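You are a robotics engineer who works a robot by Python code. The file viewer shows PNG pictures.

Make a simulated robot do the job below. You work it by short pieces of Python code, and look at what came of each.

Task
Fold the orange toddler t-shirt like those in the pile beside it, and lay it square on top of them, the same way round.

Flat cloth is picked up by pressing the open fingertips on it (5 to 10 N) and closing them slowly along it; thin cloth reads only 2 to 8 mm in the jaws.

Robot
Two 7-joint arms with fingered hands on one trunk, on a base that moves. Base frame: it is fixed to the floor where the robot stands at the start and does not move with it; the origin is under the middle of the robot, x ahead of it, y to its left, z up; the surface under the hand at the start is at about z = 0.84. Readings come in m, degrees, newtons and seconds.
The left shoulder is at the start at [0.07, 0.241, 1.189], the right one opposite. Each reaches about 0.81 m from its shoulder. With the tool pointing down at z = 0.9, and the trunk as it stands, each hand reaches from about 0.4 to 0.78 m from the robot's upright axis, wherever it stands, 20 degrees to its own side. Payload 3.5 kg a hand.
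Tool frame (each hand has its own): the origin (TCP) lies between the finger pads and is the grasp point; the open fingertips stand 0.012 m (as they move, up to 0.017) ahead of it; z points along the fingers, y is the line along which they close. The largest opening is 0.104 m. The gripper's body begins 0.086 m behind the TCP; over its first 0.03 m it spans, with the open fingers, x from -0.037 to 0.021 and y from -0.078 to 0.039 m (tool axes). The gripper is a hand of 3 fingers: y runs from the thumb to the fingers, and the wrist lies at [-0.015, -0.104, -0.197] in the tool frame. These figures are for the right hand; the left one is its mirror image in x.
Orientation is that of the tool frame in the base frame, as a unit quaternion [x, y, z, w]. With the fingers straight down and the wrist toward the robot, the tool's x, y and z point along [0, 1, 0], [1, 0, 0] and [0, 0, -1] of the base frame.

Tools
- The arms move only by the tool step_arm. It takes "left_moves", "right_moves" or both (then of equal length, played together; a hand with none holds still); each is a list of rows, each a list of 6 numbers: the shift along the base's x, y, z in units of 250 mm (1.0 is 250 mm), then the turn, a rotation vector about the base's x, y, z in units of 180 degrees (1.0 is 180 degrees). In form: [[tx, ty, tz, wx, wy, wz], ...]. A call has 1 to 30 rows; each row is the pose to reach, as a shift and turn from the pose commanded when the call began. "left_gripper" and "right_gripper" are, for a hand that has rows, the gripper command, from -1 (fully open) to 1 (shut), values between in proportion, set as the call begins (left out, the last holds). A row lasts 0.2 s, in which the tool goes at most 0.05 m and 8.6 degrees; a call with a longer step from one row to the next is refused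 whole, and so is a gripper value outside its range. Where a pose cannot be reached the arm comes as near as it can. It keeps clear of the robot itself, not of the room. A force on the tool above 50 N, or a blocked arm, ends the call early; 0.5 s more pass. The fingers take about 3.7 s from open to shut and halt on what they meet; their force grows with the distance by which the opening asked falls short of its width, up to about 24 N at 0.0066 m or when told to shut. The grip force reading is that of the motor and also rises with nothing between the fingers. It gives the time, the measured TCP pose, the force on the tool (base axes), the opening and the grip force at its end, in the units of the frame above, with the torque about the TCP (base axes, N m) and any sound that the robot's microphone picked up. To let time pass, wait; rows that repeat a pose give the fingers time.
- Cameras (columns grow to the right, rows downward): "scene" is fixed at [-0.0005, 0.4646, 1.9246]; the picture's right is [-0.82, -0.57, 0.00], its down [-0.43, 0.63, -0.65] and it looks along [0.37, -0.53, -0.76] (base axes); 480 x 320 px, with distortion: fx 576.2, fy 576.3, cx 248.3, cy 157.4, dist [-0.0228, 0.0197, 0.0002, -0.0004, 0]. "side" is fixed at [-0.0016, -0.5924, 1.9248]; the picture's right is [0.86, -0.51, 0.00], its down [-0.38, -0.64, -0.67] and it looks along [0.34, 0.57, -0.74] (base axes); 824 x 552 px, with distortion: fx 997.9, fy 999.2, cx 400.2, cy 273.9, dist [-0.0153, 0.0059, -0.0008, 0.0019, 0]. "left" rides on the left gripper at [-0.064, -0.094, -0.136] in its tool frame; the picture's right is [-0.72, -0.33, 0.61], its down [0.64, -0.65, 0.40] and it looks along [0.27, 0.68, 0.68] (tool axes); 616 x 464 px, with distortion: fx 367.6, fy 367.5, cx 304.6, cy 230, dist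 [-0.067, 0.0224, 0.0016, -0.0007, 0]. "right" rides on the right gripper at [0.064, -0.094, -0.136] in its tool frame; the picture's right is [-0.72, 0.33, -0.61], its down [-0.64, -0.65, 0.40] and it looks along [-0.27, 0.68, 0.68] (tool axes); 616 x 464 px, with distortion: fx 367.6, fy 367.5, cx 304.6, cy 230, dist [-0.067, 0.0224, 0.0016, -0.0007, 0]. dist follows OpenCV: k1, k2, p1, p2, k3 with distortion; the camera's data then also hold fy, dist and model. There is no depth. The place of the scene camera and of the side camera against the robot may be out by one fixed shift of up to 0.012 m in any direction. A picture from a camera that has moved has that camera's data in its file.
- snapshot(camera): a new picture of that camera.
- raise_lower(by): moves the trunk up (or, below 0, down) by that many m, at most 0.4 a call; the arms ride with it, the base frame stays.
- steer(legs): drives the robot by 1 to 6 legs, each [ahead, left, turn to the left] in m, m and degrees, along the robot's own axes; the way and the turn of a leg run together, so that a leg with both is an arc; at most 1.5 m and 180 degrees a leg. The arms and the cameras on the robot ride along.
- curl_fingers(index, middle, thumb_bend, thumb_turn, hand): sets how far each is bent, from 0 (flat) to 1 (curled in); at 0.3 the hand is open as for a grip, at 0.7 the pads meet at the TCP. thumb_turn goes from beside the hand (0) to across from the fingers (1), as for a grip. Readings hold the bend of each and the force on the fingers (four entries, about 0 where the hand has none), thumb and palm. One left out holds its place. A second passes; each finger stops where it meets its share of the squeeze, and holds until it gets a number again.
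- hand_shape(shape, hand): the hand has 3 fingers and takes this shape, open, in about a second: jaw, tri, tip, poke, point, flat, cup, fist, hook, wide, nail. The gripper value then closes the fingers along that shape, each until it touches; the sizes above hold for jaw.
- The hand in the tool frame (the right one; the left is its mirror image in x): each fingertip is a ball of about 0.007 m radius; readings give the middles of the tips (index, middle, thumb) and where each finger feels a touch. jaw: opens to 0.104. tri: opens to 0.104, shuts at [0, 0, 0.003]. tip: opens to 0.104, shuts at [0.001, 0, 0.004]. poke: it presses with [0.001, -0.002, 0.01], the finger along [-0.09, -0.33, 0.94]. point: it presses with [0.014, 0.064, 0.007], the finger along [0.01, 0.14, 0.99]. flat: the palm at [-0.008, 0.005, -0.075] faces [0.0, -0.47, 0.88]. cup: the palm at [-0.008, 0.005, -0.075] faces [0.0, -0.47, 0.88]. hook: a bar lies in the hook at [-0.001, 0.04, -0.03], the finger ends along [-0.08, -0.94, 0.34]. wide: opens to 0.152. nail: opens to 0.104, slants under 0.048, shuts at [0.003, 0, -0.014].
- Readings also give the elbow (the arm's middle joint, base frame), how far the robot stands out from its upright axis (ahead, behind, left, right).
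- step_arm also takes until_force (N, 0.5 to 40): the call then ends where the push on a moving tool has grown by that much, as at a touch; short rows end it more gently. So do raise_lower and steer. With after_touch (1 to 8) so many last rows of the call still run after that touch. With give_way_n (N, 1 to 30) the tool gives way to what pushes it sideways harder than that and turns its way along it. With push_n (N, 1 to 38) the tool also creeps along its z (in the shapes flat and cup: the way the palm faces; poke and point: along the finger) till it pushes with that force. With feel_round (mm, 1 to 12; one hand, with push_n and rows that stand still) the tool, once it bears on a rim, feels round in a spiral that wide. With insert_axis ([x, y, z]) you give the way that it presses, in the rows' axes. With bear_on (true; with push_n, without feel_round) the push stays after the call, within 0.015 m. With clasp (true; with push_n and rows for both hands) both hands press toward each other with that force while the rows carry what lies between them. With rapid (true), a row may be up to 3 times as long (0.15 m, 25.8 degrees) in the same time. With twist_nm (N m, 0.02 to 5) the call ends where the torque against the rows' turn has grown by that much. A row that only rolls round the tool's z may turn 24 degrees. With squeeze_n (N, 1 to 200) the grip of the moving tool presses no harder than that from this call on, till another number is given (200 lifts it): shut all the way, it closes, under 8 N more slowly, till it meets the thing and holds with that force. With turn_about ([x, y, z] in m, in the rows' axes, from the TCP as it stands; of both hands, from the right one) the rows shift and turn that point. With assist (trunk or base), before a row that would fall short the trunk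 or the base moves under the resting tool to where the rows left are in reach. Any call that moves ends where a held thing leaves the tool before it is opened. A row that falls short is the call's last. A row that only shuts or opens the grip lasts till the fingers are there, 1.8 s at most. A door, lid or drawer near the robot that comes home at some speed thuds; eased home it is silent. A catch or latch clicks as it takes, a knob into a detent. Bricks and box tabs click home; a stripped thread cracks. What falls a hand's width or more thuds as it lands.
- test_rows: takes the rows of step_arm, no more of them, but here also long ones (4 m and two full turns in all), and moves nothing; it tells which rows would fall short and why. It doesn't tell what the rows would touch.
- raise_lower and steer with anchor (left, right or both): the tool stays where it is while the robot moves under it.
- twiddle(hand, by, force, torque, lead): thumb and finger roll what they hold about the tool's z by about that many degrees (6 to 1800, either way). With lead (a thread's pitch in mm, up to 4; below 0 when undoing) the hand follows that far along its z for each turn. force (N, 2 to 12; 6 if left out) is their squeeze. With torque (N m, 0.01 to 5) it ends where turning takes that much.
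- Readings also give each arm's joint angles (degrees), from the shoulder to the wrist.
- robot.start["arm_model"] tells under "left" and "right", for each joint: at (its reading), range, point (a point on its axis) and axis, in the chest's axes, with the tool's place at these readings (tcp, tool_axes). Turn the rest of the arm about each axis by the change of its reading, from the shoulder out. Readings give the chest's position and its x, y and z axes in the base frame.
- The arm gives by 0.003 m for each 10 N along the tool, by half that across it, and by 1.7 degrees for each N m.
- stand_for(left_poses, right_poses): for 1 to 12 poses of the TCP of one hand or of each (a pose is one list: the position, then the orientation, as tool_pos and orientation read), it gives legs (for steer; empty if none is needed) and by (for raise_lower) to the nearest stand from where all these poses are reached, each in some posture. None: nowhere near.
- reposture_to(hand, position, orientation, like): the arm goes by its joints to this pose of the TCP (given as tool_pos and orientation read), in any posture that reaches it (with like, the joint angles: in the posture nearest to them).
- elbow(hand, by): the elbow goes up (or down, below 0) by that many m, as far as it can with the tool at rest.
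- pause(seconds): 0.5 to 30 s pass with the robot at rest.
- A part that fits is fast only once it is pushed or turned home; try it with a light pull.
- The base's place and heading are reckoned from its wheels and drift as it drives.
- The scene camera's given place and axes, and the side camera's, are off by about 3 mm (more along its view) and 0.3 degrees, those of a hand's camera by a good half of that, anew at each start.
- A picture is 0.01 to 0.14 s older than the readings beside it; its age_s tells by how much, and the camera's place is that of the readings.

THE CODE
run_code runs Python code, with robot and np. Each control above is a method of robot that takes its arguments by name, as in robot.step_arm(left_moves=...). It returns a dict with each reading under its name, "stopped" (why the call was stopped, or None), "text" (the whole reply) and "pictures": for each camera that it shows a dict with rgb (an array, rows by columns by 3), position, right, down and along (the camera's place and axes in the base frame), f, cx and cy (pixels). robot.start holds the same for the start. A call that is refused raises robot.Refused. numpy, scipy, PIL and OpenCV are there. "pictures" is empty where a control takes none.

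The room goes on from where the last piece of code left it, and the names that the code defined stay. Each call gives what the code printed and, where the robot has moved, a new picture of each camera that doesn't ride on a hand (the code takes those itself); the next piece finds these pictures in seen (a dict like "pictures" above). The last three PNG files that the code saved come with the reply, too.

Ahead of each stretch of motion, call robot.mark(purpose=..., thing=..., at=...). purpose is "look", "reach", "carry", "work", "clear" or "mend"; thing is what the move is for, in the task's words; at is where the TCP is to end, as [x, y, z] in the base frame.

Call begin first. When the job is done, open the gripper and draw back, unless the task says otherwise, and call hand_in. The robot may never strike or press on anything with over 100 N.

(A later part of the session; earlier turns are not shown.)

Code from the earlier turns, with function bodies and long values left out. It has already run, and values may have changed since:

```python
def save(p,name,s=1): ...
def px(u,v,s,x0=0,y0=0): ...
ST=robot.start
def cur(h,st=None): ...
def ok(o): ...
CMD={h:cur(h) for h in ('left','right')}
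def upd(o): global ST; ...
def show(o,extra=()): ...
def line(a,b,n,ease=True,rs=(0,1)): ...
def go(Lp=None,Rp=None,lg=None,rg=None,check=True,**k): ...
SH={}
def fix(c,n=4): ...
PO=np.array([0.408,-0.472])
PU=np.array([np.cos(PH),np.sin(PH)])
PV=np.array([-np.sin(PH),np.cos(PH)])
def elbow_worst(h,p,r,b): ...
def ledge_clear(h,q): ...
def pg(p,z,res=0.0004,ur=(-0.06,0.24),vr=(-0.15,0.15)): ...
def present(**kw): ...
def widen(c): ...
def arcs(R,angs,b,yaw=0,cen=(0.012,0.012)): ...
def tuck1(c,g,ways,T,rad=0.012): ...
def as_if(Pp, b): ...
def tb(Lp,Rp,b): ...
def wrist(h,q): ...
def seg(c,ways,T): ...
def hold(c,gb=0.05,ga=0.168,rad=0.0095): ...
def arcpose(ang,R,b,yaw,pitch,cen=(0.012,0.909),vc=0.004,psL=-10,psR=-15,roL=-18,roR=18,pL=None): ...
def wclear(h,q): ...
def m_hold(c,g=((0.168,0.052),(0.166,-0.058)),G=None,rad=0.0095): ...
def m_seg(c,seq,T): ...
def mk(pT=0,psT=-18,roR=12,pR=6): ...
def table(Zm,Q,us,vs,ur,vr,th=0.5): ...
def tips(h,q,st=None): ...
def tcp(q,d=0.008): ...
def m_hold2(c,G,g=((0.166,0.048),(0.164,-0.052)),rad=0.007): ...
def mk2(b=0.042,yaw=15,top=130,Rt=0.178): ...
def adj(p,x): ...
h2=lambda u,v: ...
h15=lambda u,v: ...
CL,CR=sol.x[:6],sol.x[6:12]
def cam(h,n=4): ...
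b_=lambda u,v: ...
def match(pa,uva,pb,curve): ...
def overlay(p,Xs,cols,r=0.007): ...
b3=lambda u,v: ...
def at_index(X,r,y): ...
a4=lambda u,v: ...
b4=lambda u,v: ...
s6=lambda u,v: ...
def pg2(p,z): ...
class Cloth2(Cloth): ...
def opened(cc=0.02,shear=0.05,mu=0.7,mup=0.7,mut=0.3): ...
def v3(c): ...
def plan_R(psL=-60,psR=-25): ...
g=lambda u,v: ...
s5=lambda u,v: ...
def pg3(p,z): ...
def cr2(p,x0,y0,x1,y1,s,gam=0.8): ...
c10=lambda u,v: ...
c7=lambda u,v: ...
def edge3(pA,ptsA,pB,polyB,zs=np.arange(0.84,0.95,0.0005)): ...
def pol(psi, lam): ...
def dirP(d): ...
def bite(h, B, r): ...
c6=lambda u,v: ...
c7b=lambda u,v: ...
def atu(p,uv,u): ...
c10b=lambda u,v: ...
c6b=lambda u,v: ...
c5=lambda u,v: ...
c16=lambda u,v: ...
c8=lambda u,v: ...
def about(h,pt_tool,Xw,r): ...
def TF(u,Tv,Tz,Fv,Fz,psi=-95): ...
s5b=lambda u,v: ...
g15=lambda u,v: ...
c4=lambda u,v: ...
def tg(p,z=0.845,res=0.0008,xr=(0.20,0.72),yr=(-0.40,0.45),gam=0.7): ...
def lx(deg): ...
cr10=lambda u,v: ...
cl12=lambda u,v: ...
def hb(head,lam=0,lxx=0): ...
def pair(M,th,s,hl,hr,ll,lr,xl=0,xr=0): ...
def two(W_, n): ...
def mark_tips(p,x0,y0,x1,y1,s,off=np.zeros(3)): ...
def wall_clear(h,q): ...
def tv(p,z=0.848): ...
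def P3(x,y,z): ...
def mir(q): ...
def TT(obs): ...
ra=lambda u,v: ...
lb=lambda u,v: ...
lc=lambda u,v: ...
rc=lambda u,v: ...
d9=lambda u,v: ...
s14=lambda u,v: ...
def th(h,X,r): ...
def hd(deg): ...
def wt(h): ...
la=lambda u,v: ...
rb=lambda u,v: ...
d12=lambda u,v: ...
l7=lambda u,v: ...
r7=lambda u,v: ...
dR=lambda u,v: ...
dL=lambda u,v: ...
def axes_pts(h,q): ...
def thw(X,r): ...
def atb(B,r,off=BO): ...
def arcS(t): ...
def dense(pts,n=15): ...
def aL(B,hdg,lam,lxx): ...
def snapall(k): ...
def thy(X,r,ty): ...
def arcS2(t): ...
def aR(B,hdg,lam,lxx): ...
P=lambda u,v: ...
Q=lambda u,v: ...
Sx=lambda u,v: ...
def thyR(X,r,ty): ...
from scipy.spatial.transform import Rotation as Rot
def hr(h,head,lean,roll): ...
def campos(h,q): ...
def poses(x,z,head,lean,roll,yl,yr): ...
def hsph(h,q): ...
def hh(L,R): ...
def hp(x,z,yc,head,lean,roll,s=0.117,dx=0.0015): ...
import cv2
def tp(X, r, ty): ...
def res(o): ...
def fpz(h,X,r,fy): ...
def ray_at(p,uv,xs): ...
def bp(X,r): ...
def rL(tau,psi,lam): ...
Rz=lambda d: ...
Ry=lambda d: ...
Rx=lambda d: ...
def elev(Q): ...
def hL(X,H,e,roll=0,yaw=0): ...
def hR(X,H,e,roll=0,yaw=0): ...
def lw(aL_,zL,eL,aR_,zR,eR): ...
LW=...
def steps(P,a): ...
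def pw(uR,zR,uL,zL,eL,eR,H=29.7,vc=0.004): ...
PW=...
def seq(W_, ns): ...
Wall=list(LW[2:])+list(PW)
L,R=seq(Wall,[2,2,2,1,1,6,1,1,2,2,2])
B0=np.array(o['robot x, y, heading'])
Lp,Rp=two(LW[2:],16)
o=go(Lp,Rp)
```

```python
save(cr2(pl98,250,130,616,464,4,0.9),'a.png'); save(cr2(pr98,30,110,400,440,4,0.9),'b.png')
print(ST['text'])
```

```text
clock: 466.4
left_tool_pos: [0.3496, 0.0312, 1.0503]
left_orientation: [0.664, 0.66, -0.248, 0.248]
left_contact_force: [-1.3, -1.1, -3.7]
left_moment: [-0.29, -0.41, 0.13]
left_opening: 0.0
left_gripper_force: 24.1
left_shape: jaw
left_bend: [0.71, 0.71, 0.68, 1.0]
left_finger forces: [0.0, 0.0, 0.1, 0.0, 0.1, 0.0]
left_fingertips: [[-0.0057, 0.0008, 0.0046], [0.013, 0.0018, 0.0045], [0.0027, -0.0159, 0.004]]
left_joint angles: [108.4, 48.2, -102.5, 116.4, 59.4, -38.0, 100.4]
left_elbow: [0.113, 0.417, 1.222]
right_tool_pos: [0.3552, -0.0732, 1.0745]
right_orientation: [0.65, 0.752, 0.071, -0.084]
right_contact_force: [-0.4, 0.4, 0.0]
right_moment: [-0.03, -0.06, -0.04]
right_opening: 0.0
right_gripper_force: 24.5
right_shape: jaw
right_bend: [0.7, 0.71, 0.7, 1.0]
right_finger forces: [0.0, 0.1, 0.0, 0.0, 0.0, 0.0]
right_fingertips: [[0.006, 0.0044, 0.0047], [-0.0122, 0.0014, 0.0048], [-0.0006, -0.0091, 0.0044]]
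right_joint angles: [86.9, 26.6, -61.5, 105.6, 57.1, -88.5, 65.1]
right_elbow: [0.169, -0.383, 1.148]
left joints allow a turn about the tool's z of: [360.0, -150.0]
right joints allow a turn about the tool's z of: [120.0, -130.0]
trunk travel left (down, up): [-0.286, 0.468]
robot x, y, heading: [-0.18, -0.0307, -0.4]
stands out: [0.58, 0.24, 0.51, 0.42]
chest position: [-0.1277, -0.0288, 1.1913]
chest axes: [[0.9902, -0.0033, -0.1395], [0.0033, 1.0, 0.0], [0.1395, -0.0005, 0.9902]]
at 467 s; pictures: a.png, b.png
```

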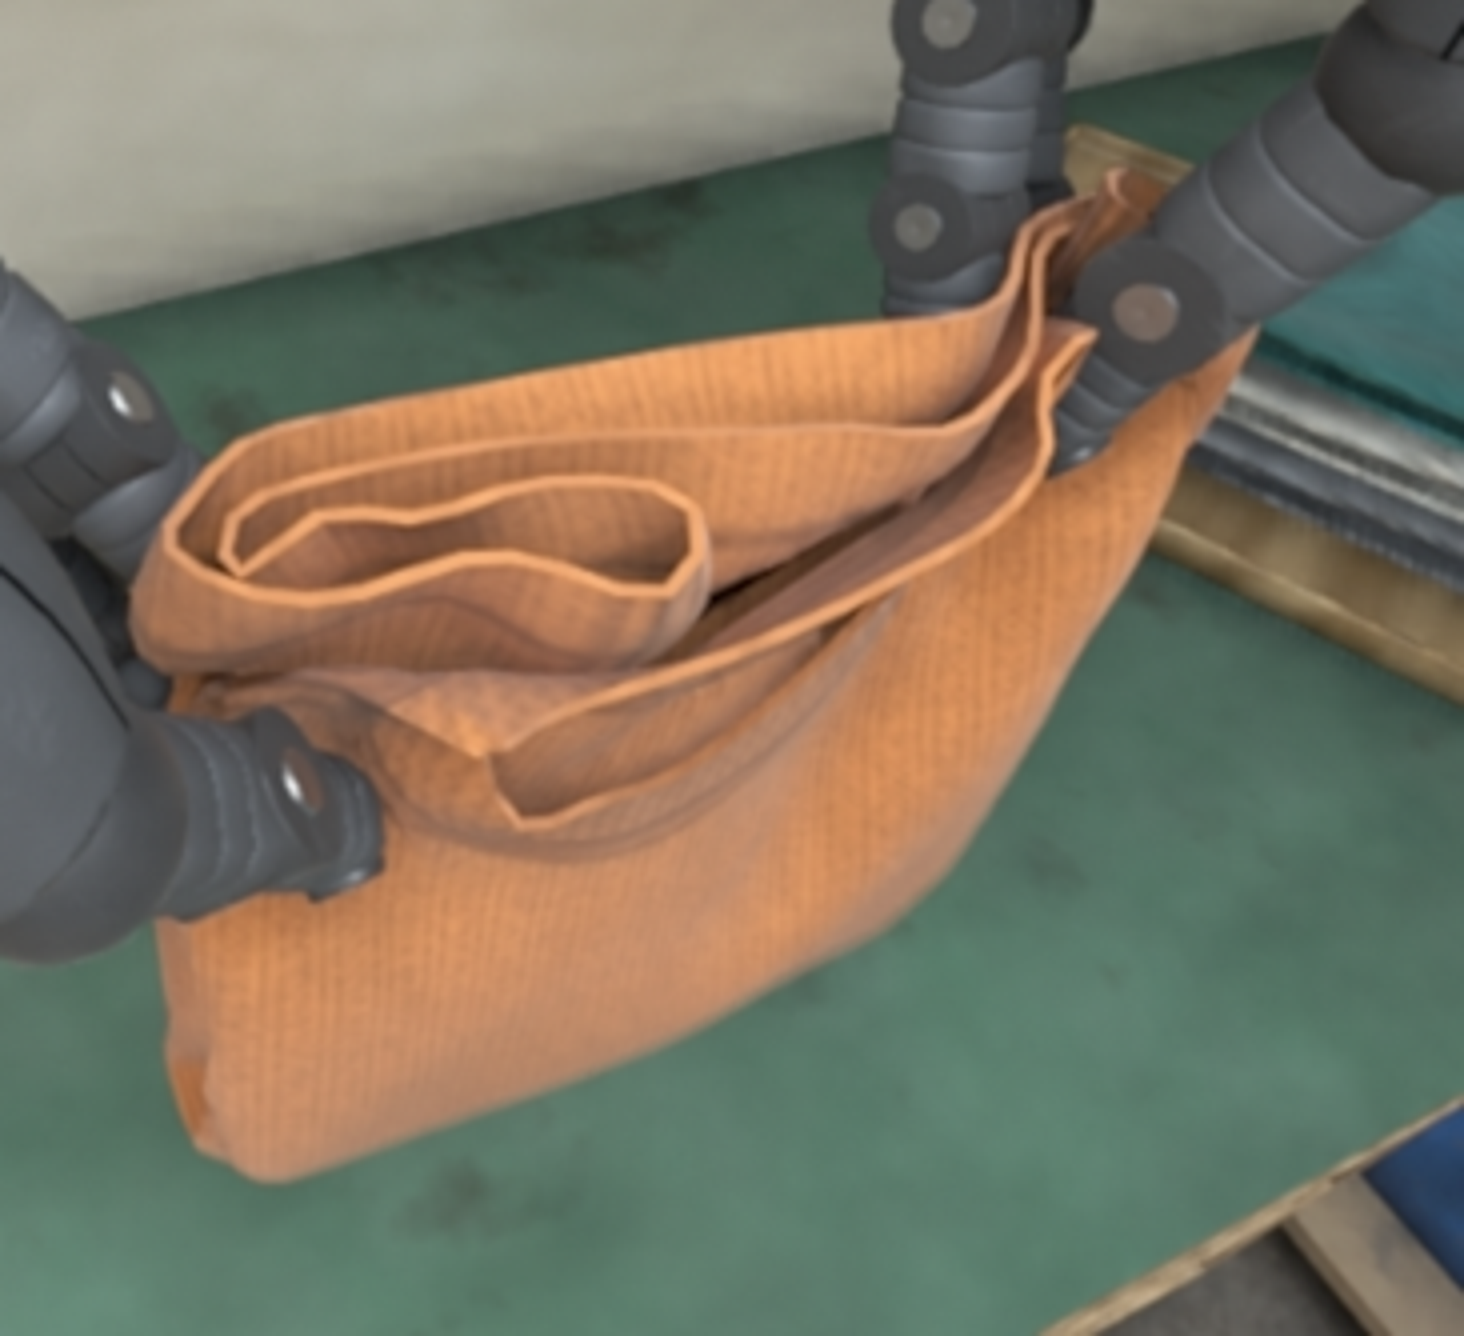

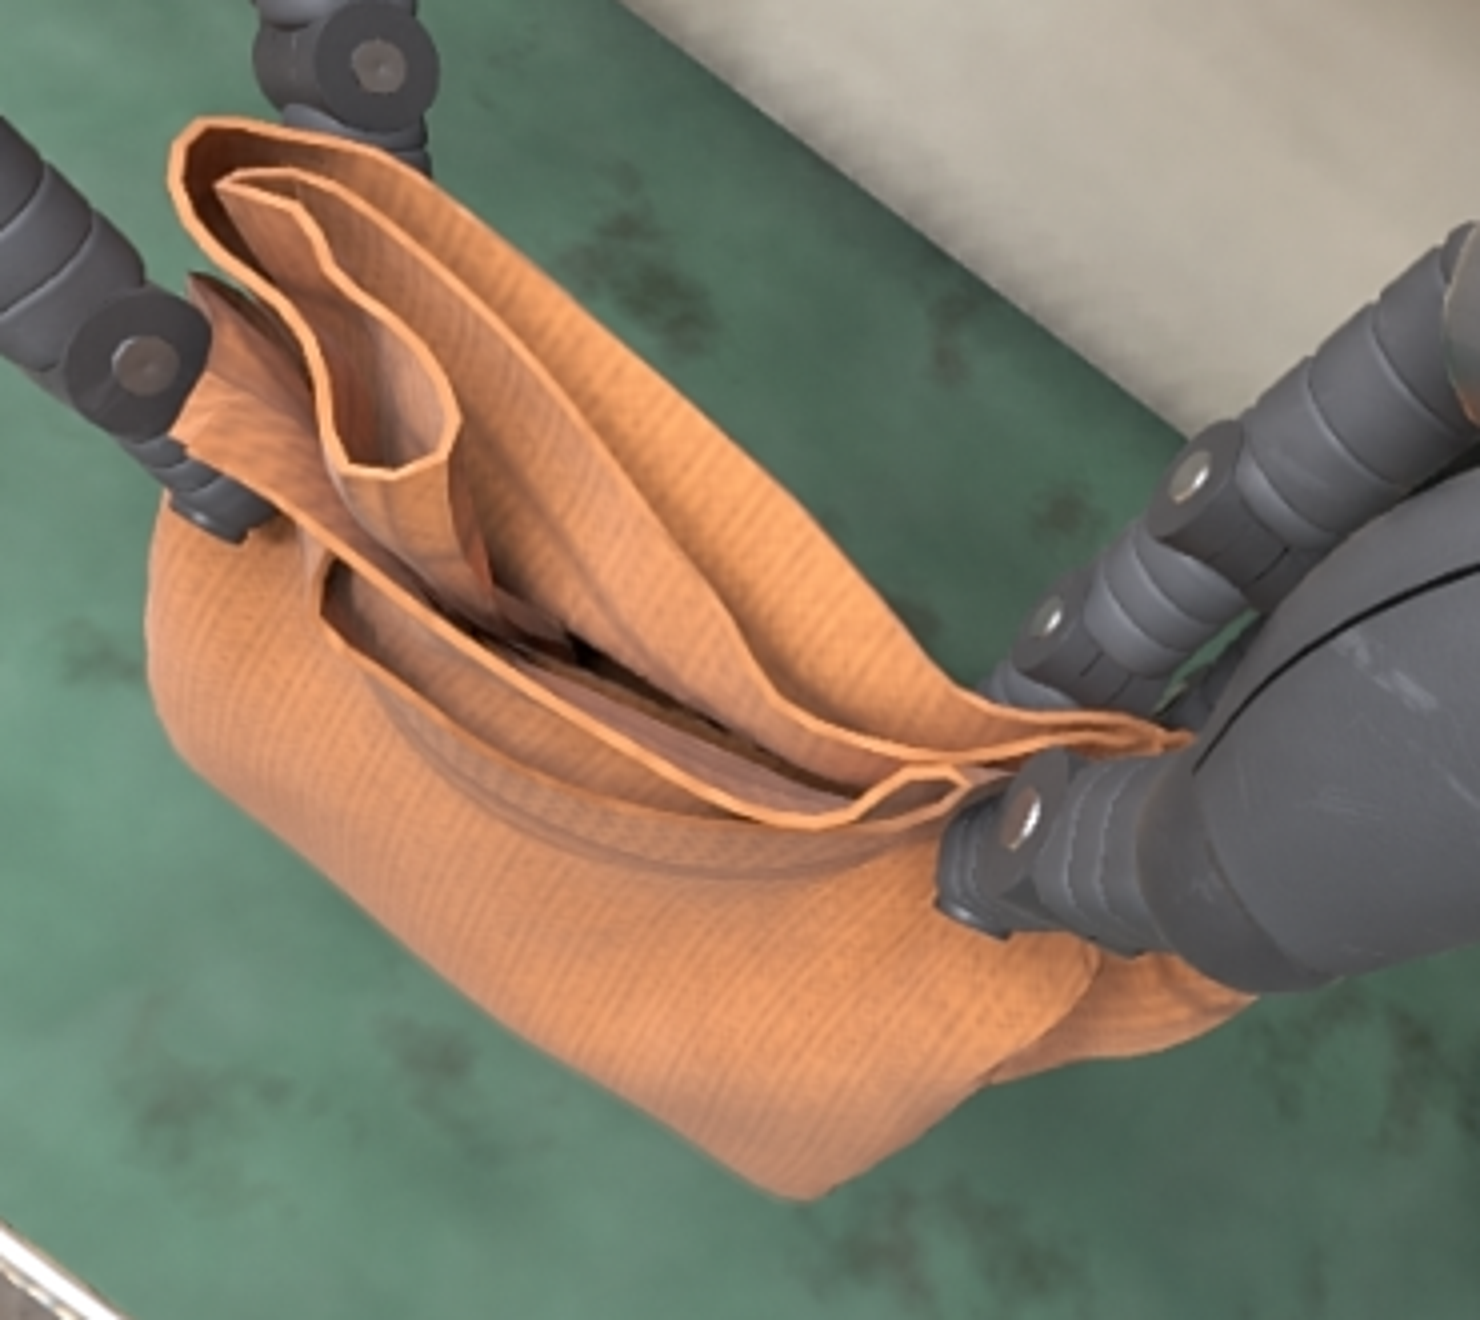

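```python
def LR(a,b): return TT([(pl98,px(*a,4,250,130)),(pr98,px(*b,4,30,110))])
for n,a,b in [('L collar tip',(490,752),(175,437)),('R collar tip',(1092,335),(965,775)),('neck corner',(520,825),(325,620)),('flap end',(697,550),(450,440)),('hem L fold',(172,540),(178,170)),('hem inner fold',(235,570),(222,188)),('bot L',(260,1180),(165,725)),('bot R',(930,890),(805,1198)),('hem R',(1120,175),(1185,738)),('L shoulder',(185,680),(192,275)),('hem outer mid',(1000,305),(965,692)),('R side',(1255,330),(1255,995))]:
    print(n,*LR(a,b))
print(wt('left'),wt('right'))
```

```text
L collar tip [0.3175 0.0216 1.0775] [0.0002 0.0002]
R collar tip [ 0.3367 -0.0628  1.0904] [0.0003 0.0003]
neck corner [0.326  0.0083 1.0437] [0.0004 0.0004]
flap end [ 0.3267 -0.0022  1.0909] [0.0027 0.0027]
hem L fold [0.3398 0.044  1.0873] [0.0032 0.0032]
hem inner fold [0.3393 0.0391 1.0856] [0.0003 0.0003]
bot L [0.3258 0.0389 0.9629] [0.0023 0.0023]
bot R [ 0.3329 -0.0931  0.9551] [0.0022 0.0022]
hem R [ 0.353  -0.0791  1.0977] [0. 0.]
L shoulder [0.3401 0.0437 1.0671] [0.0013 0.0013]
hem outer mid [ 0.3455 -0.0577  1.0892] [0.0003 0.0003]
R side [ 0.345  -0.1063  1.0748] [0.0022 0.0022]
[array([0.3504, 0.0239, 1.0506]), array([0.3515, 0.038 , 1.0384]), array([0.3337, 0.0307, 1.0455])] [array([ 0.3585, -0.0658,  1.0712]), array([ 0.3581, -0.0837,  1.0671]), array([ 0.3461, -0.0741,  1.0701])]
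at 467 s; pictures: none, as the robot has not moved
```

```python
save(cr2(S98,0,0,300,260,5),'a.png'); save(cr2(D98,340,0,824,460,3),'b.png')
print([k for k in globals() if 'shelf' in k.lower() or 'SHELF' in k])
```

```text
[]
at 467 s; pictures: a.png, b.png
```

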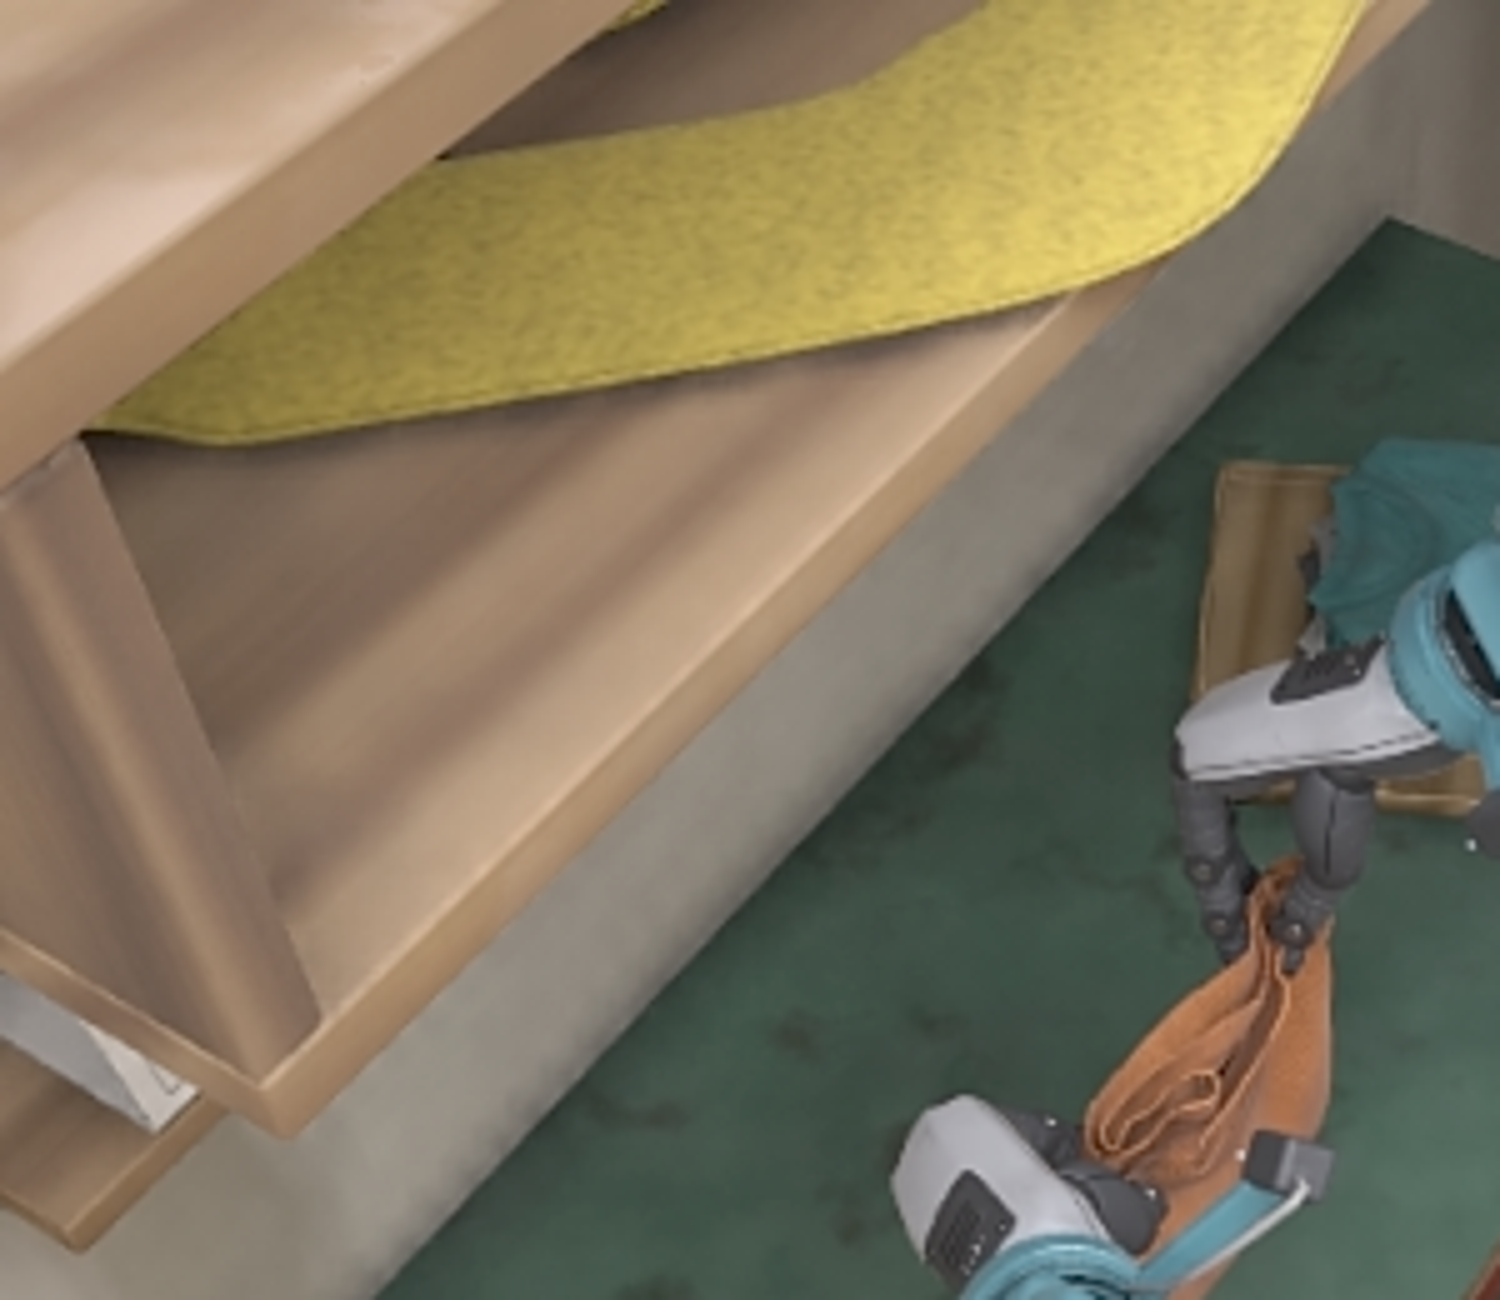

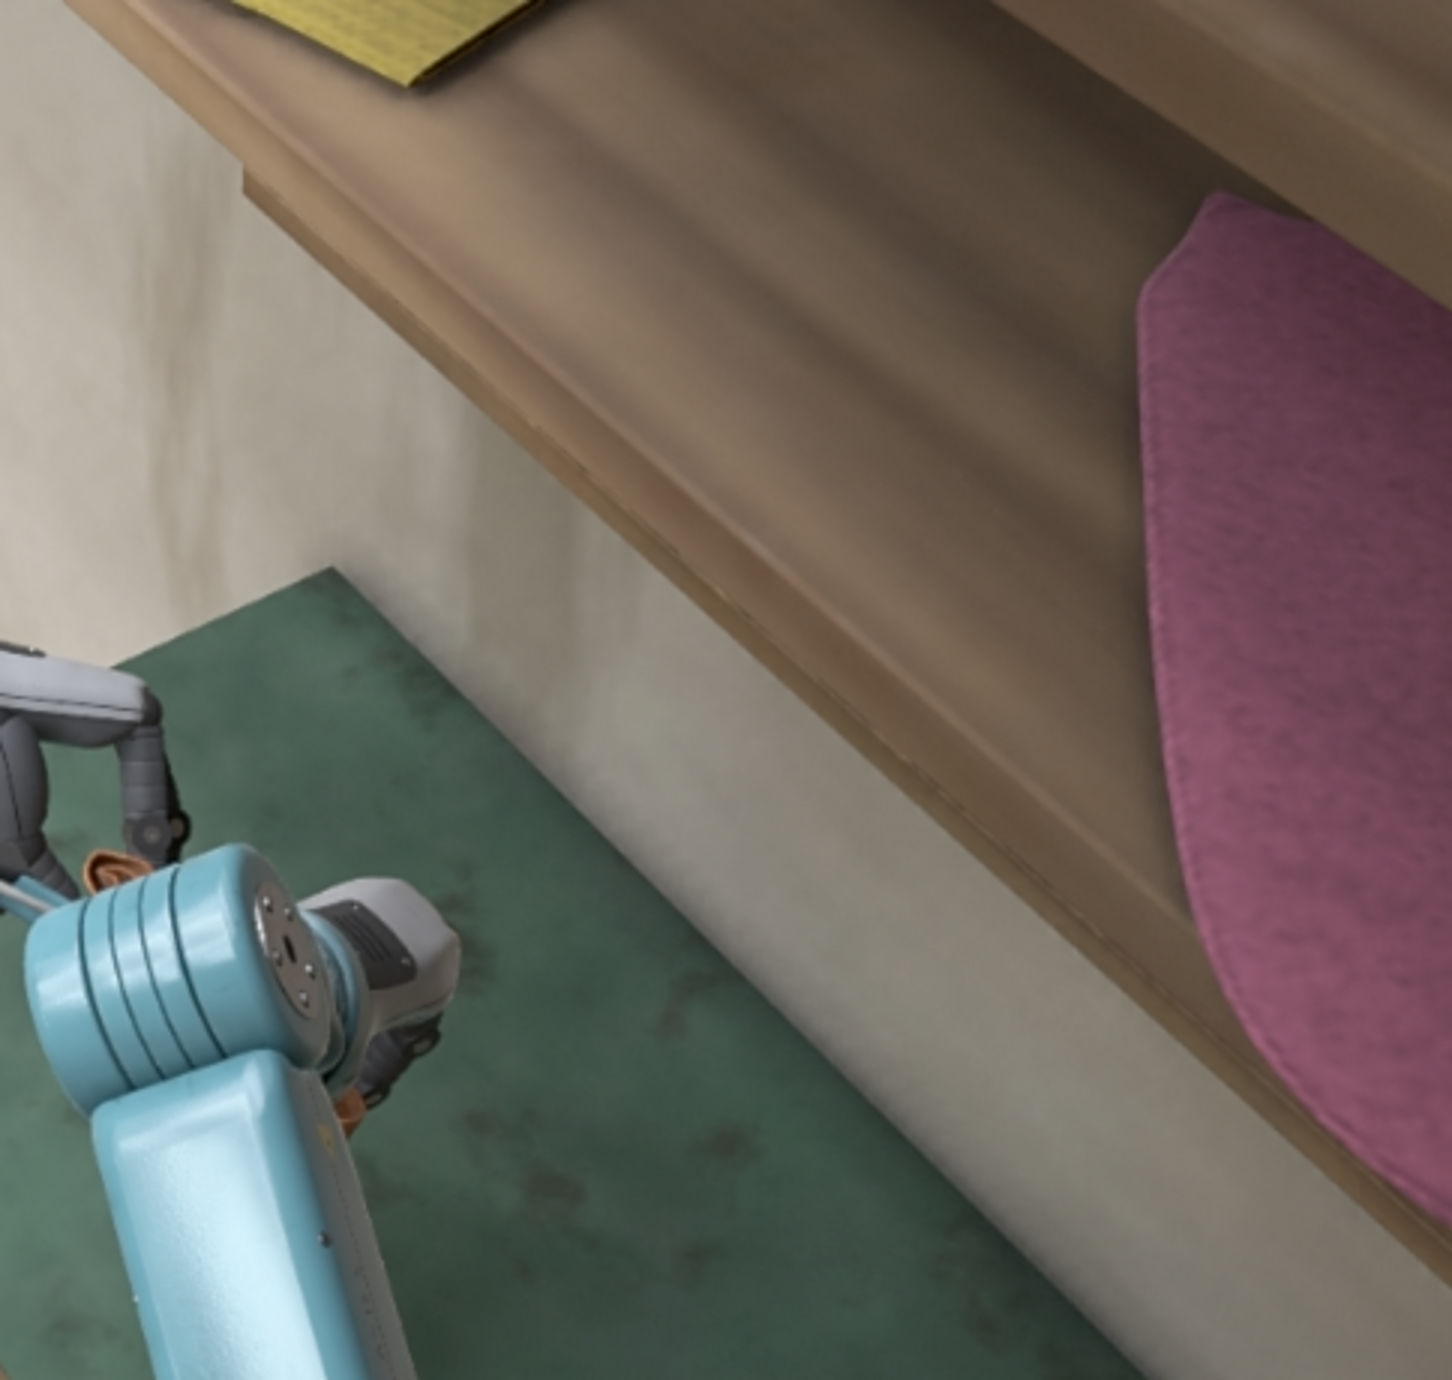

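```python
def moved(q,b):
    r=Rot.from_euler('z',b[2]-B0[2],degrees=True)
    return (r.apply(q[0]-[B0[0],B0[1],0])+[b[0],b[1],0],r*q[1])
def sight(h,q):  # gap of the wrist centre to the line of sight that grazes ledge and shelf
    w=wrist(h,q); k=(0.562-0.045*w[1])/0.772
    return (k*(1.925-w[2])-w[0])/np.hypot(1,k)
REL=[pw(0.135,0.935,0.115,0.925,120,85),pw(0.16,0.945,0.14,0.935,100,70)]
for b in [(-0.08,-0.155,0),(-0.10,-0.155,0),(-0.08,-0.165,-8),(-0.06,-0.16,-8),(-0.06,-0.17,-15),(-0.05,-0.155,0)]:
    a_,b_=moved(CMD['left'],b),moved(CMD['right'],b); L=[a_];R=[b_]
    for (l,r),n in zip(list(PW)+REL,[6,1,1,2,2,2,2,2]):
        L+=line(L[-1],l,n,ease=False); R+=line(R[-1],r,n,ease=False)
    o=tb(L,R,b)
    ew=min(elbow_worst('right',p,r,(*b,0))[0][1] for p,r in R)
    print(b,ok(o),res(o),round(ew,3),np.round(b_[0],3),round(sight('right',b_),3),round(ledge_clear('right',b_),3),round(ledge_clear('left',a_),3))
print([round(sight('right',r),3) for l,r in list(PW)+REL])
```

```text
(-0.08, -0.155, 0) False ['row 7 (row 7: joint 2 at its end (1 is at the shoulder); short by 0.012 m and 1.0 degrees;', 'ok'] -0.686 [ 0.455 -0.194  1.075] 0.105 0.062 0.074
(-0.1, -0.155, 0) False ['row 7 (row 7: joint 2 at its end (1 is at the shoulder); short by 0.01 m and 1.0 degrees; ', 'ok'] -0.68 [ 0.435 -0.194  1.075] 0.121 0.082 0.092
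(-0.08, -0.165, -8) True ['ok', 'ok'] -0.691 [ 0.445 -0.278  1.075] 0.123 0.08 0.068
(-0.06, -0.16, -8) True ['ok', 'ok'] -0.693 [ 0.465 -0.273  1.075] 0.106 0.059 0.048
(-0.06, -0.17, -15) True ['ok', 'ok'] -0.693 [ 0.447 -0.346  1.075] 0.127 0.08 0.05
(-0.05, -0.155, 0) False ['row 7 (row 7: joint 2 at its end (1 is at the shoulder); short by 0.018 m and 1.0 degrees;', 'ok'] -0.693 [ 0.485 -0.194  1.075] 0.081 0.034 0.046
[np.float64(0.132), np.float64(0.123), np.float64(0.096), np.float64(0.082), np.float64(0.078), np.float64(0.075), np.float64(0.105), np.float64(0.134)]
at 467 s; pictures: scene, side
```

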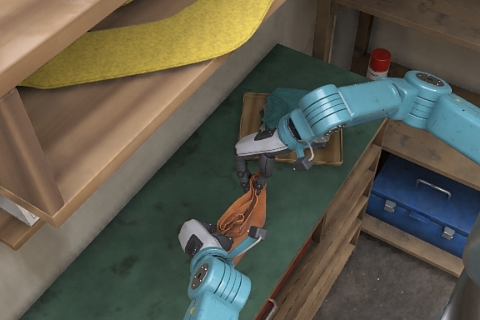

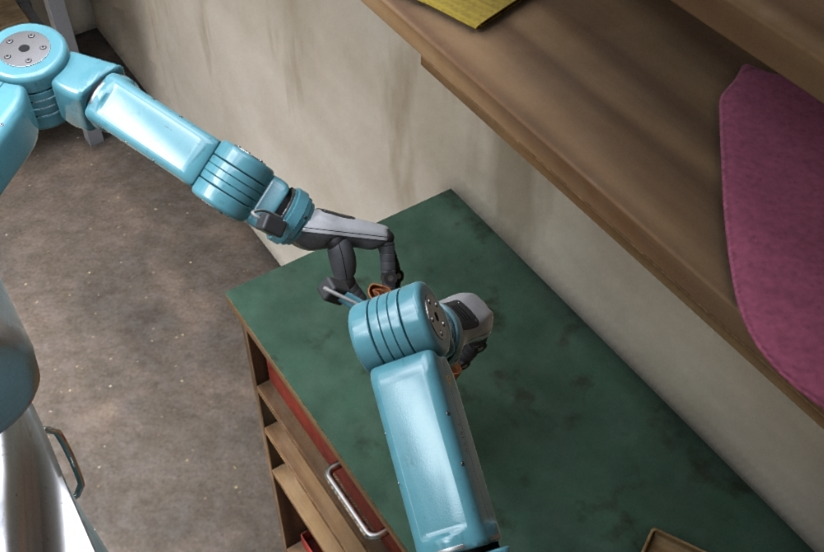

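```python
robot.mark(purpose='carry',thing='folded orange t-shirt',at=[0.531,-0.454,0.932])
o=upd(robot.steer(legs=[[0.107,-0.128,-7.6]])); show(o)
print(o['robot x, y, heading'],o['right_elbow'])
B0=np.array(o['robot x, y, heading']); CMD['left']=cur('left'); CMD['right']=cur('right')
pl99=cam('left'); pr99=cam('right'); S99=fix('scene'); D99=fix('side')
save(np.hstack([cr2(pl99,0,0,616,464,1),cr2(pr99,0,0,616,464,1)]),'b.png',1.5)
```

```text
t 468.8 stopped None
left [0.4501, -0.1782, 1.0499] F [-1.6, -0.1, -2.8] open 0.0 gf 24.1 ff [0.1, 0.0, 0.0, 0.1, 0.0, 0.1] tips [[-0.0057, 0.0008, 0.0046], [0.013, 0.0018, 0.0045], [0.0027, -0.0159, 0.004]]
right [0.4416, -0.2821, 1.074] F [-0.2, 0.2, 0.4] open 0.0 gf 24.7 ff [0.0, 0.1, 0.1, 0.0, 0.0, 0.0] tips [[0.006, 0.0044, 0.0047], [-0.0122, 0.0014, 0.0048], [-0.0007, -0.0101, 0.0044]]
[-0.0814, -0.1673, -8.0] [0.215, -0.564, 1.147]
at 469 s; pictures: scene, side, b.png
```

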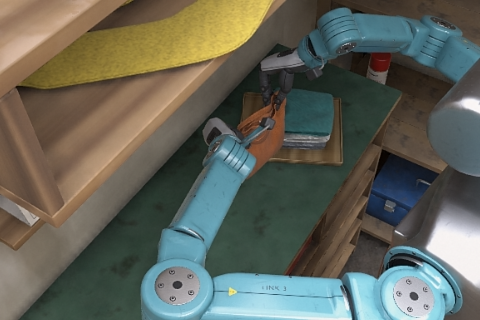

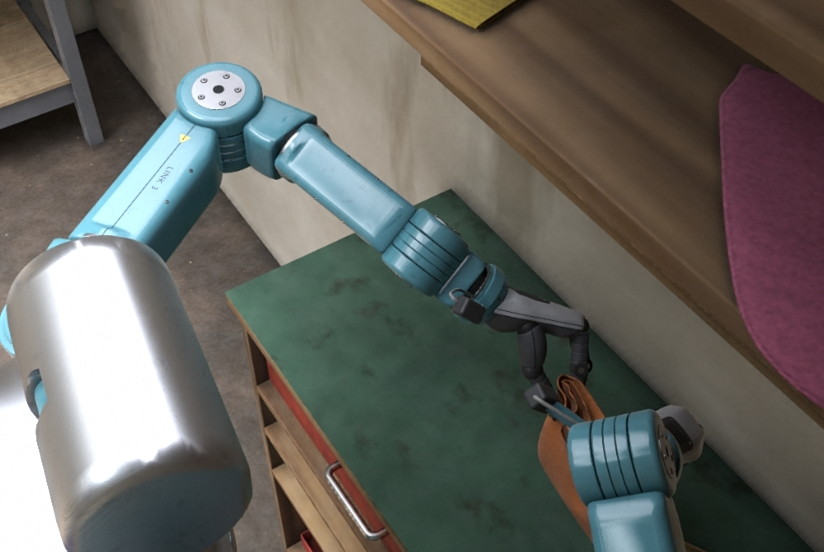

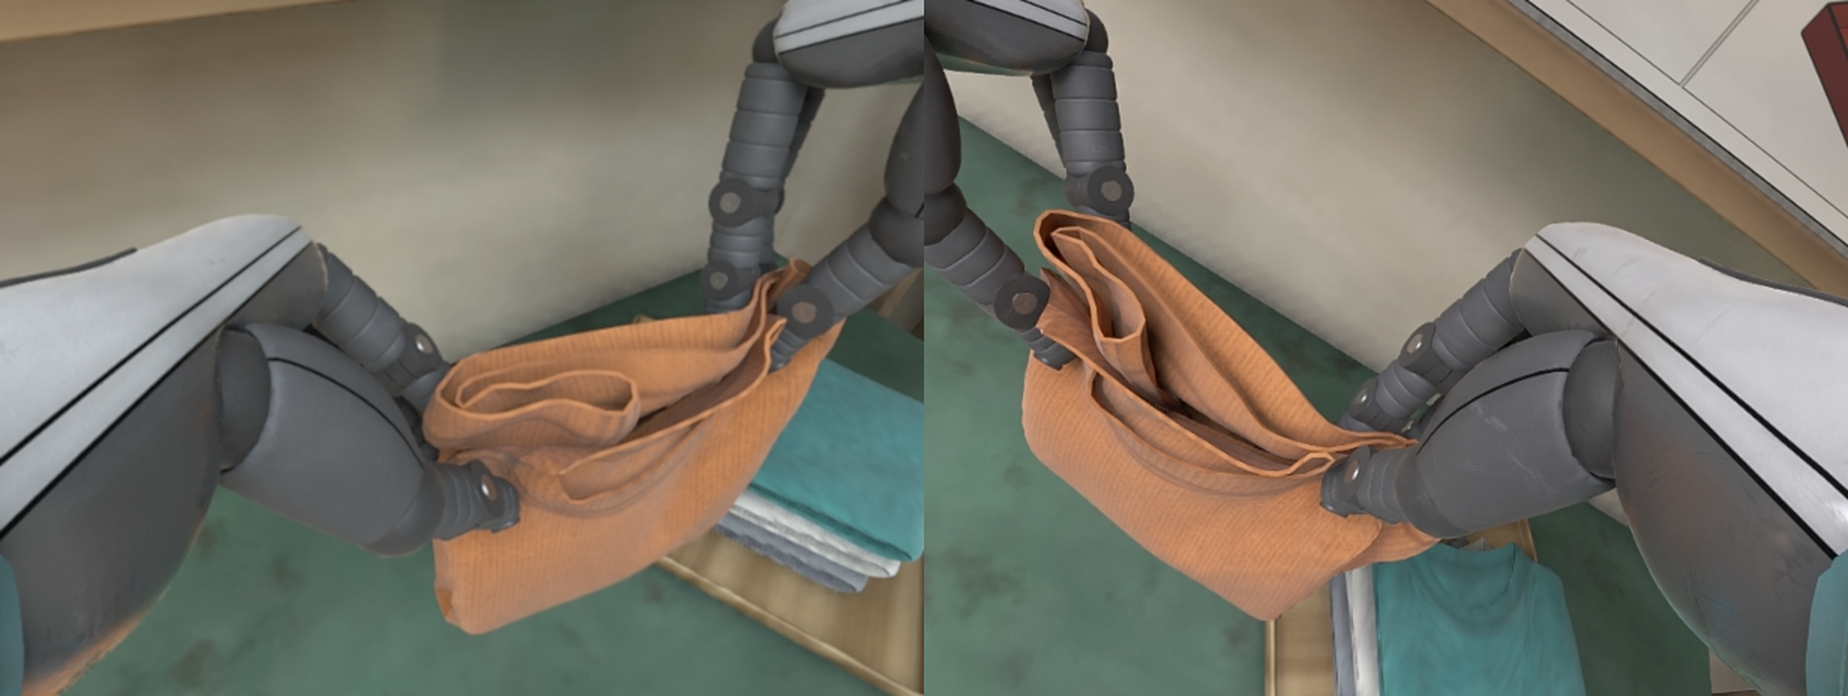

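```python
save(np.hstack([pg(pl99,0.903,0.0005),pg(pr99,0.903,0.0005),pg(S99,0.903,0.0005)]),'a.png')
```

```text
at 469 s; pictures: a.png
```

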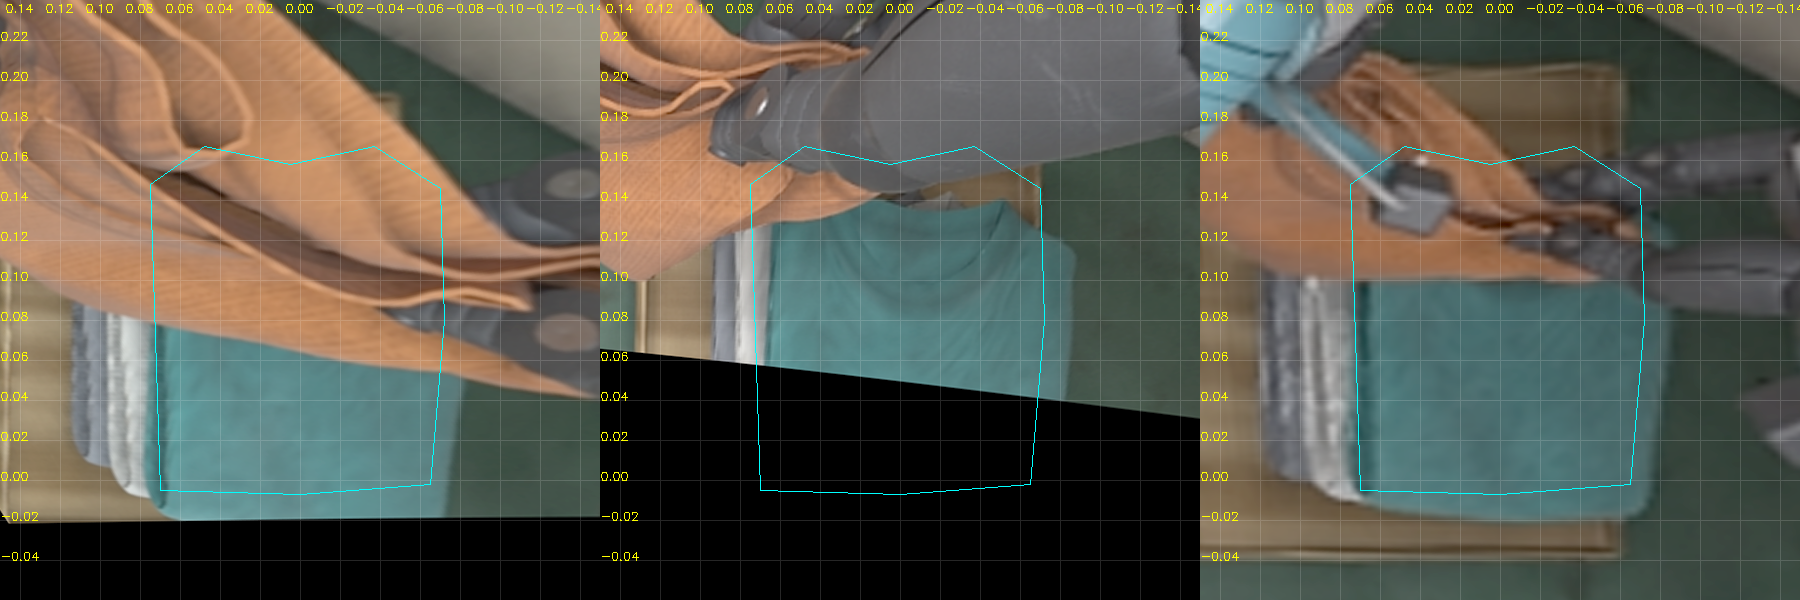

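```python
S0_=dict(robot.start['pictures']['scene']); S0_['position']=np.array(S0_['position'])+SH['scene']
print(SH,PO,PU,PV)
save(np.hstack([pg(S0_,0.903,0.0005),pg(S97,0.903,0.0005),pg(S99,0.903,0.0005)]),'a.png')
save(np.hstack([cr2(S0_,220,70,360,180,6),cr2(S97,220,70,360,180,6)]),'b.png')
print(pl99['position'],pr99['position'])
print(CL,CR)
```

```text
{'scene': array([-0.0024, -0.0012, -0.008 ]), 'side': array([-0.0046, -0.0051, -0.008 ])} [ 0.408 -0.472] [0.8686 0.4955] [-0.4955  0.8686]
[ 0.3601 -0.1238  1.1951] [ 0.3459 -0.2487  1.2219]
[ 0.0016 -0.0005 -0.0019  0.0007 -0.0002 -0.0004] [-0.0013 -0.0013 -0.0017 -0.0006  0.0011 -0.0004]
at 469 s; pictures: a.png, b.png
```

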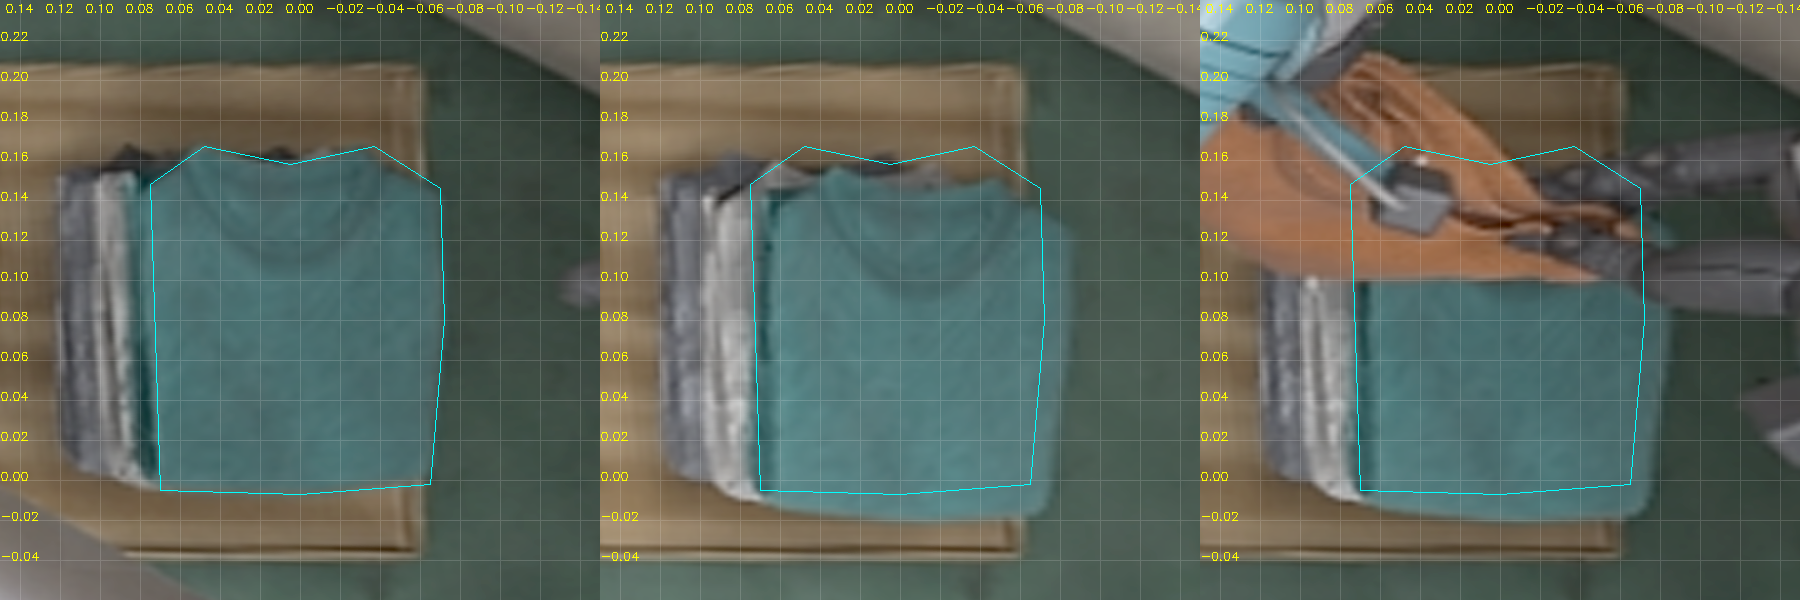

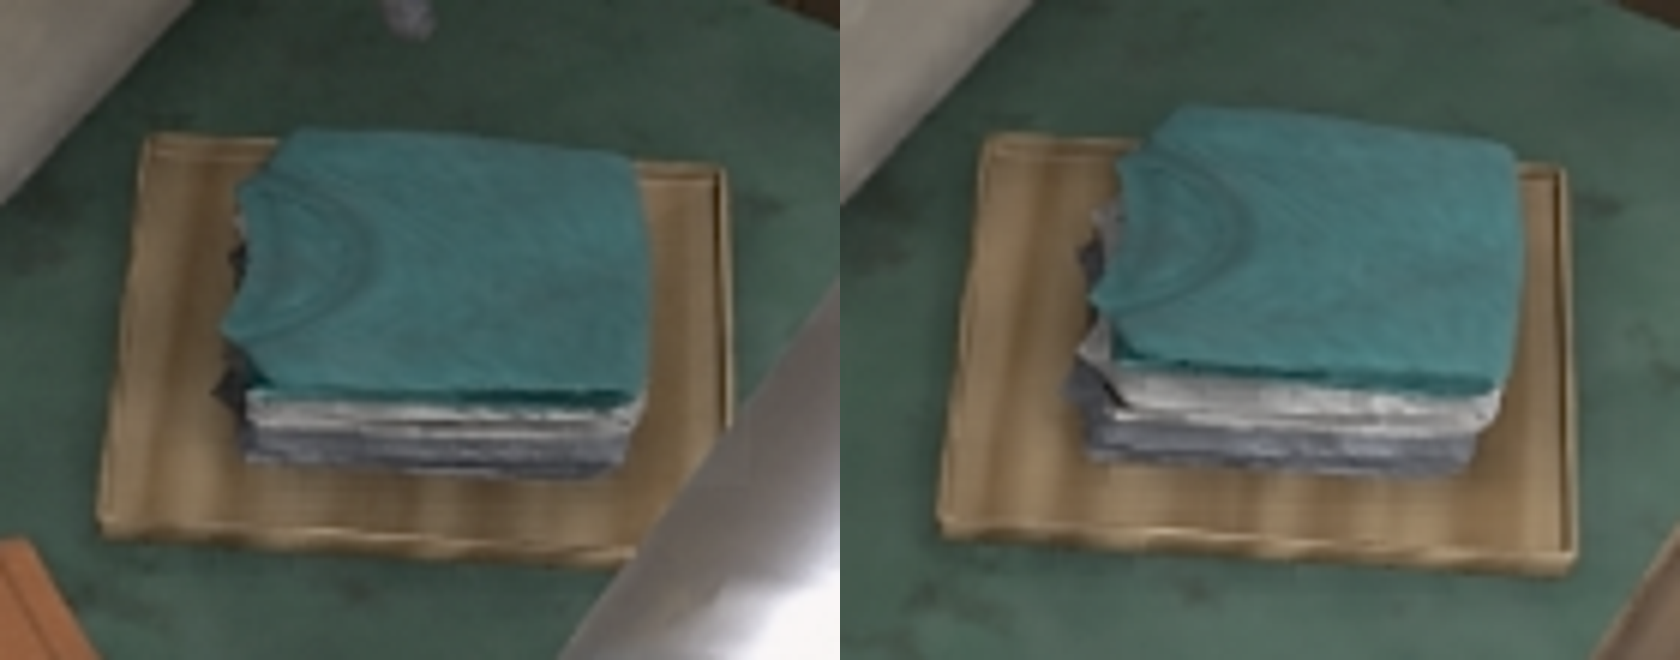

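```python
import re
ks=sorted([int(k[1:]) for k in globals() if re.fullmatch(r'S\d+',k) and isinstance(globals()[k],dict)])
print(ks)
sel=ks[::max(1,len(ks)//23)][:23]+[98]
tiles=[]
for k in sel:
    im=np.ascontiguousarray(cr2(globals()['S%d'%k],230,75,350,175,2)); cv2.putText(im,str(k),(2,14),0,0.5,(255,255,0),1); tiles.append(im)
while len(tiles)%6: tiles.append(tiles[-1]*0)
save(np.vstack([np.hstack(tiles[i:i+6]) for i in range(0,len(tiles),6)]),'a.png',1.3)
```

```text
[0, 1, 2, 5, 6, 7, 8, 9, 10, 13, 15, 16, 22, 23, 24, 25, 28, 29, 30, 31, 32, 33, 34, 36, 37, 38, 39, 40, 42, 45, 46, 47, 48, 49, 50, 51, 52, 55, 56, 57, 59, 60, 61, 62, 63, 64, 65, 68, 69, 71, 72, 73, 74, 75, 76, 77, 78, 79, 80, 81, 82, 83, 84, 85, 86, 87, 88, 89, 90, 91, 92, 93, 94, 95, 96, 97, 98, 99]
at 469 s; pictures: a.png
```

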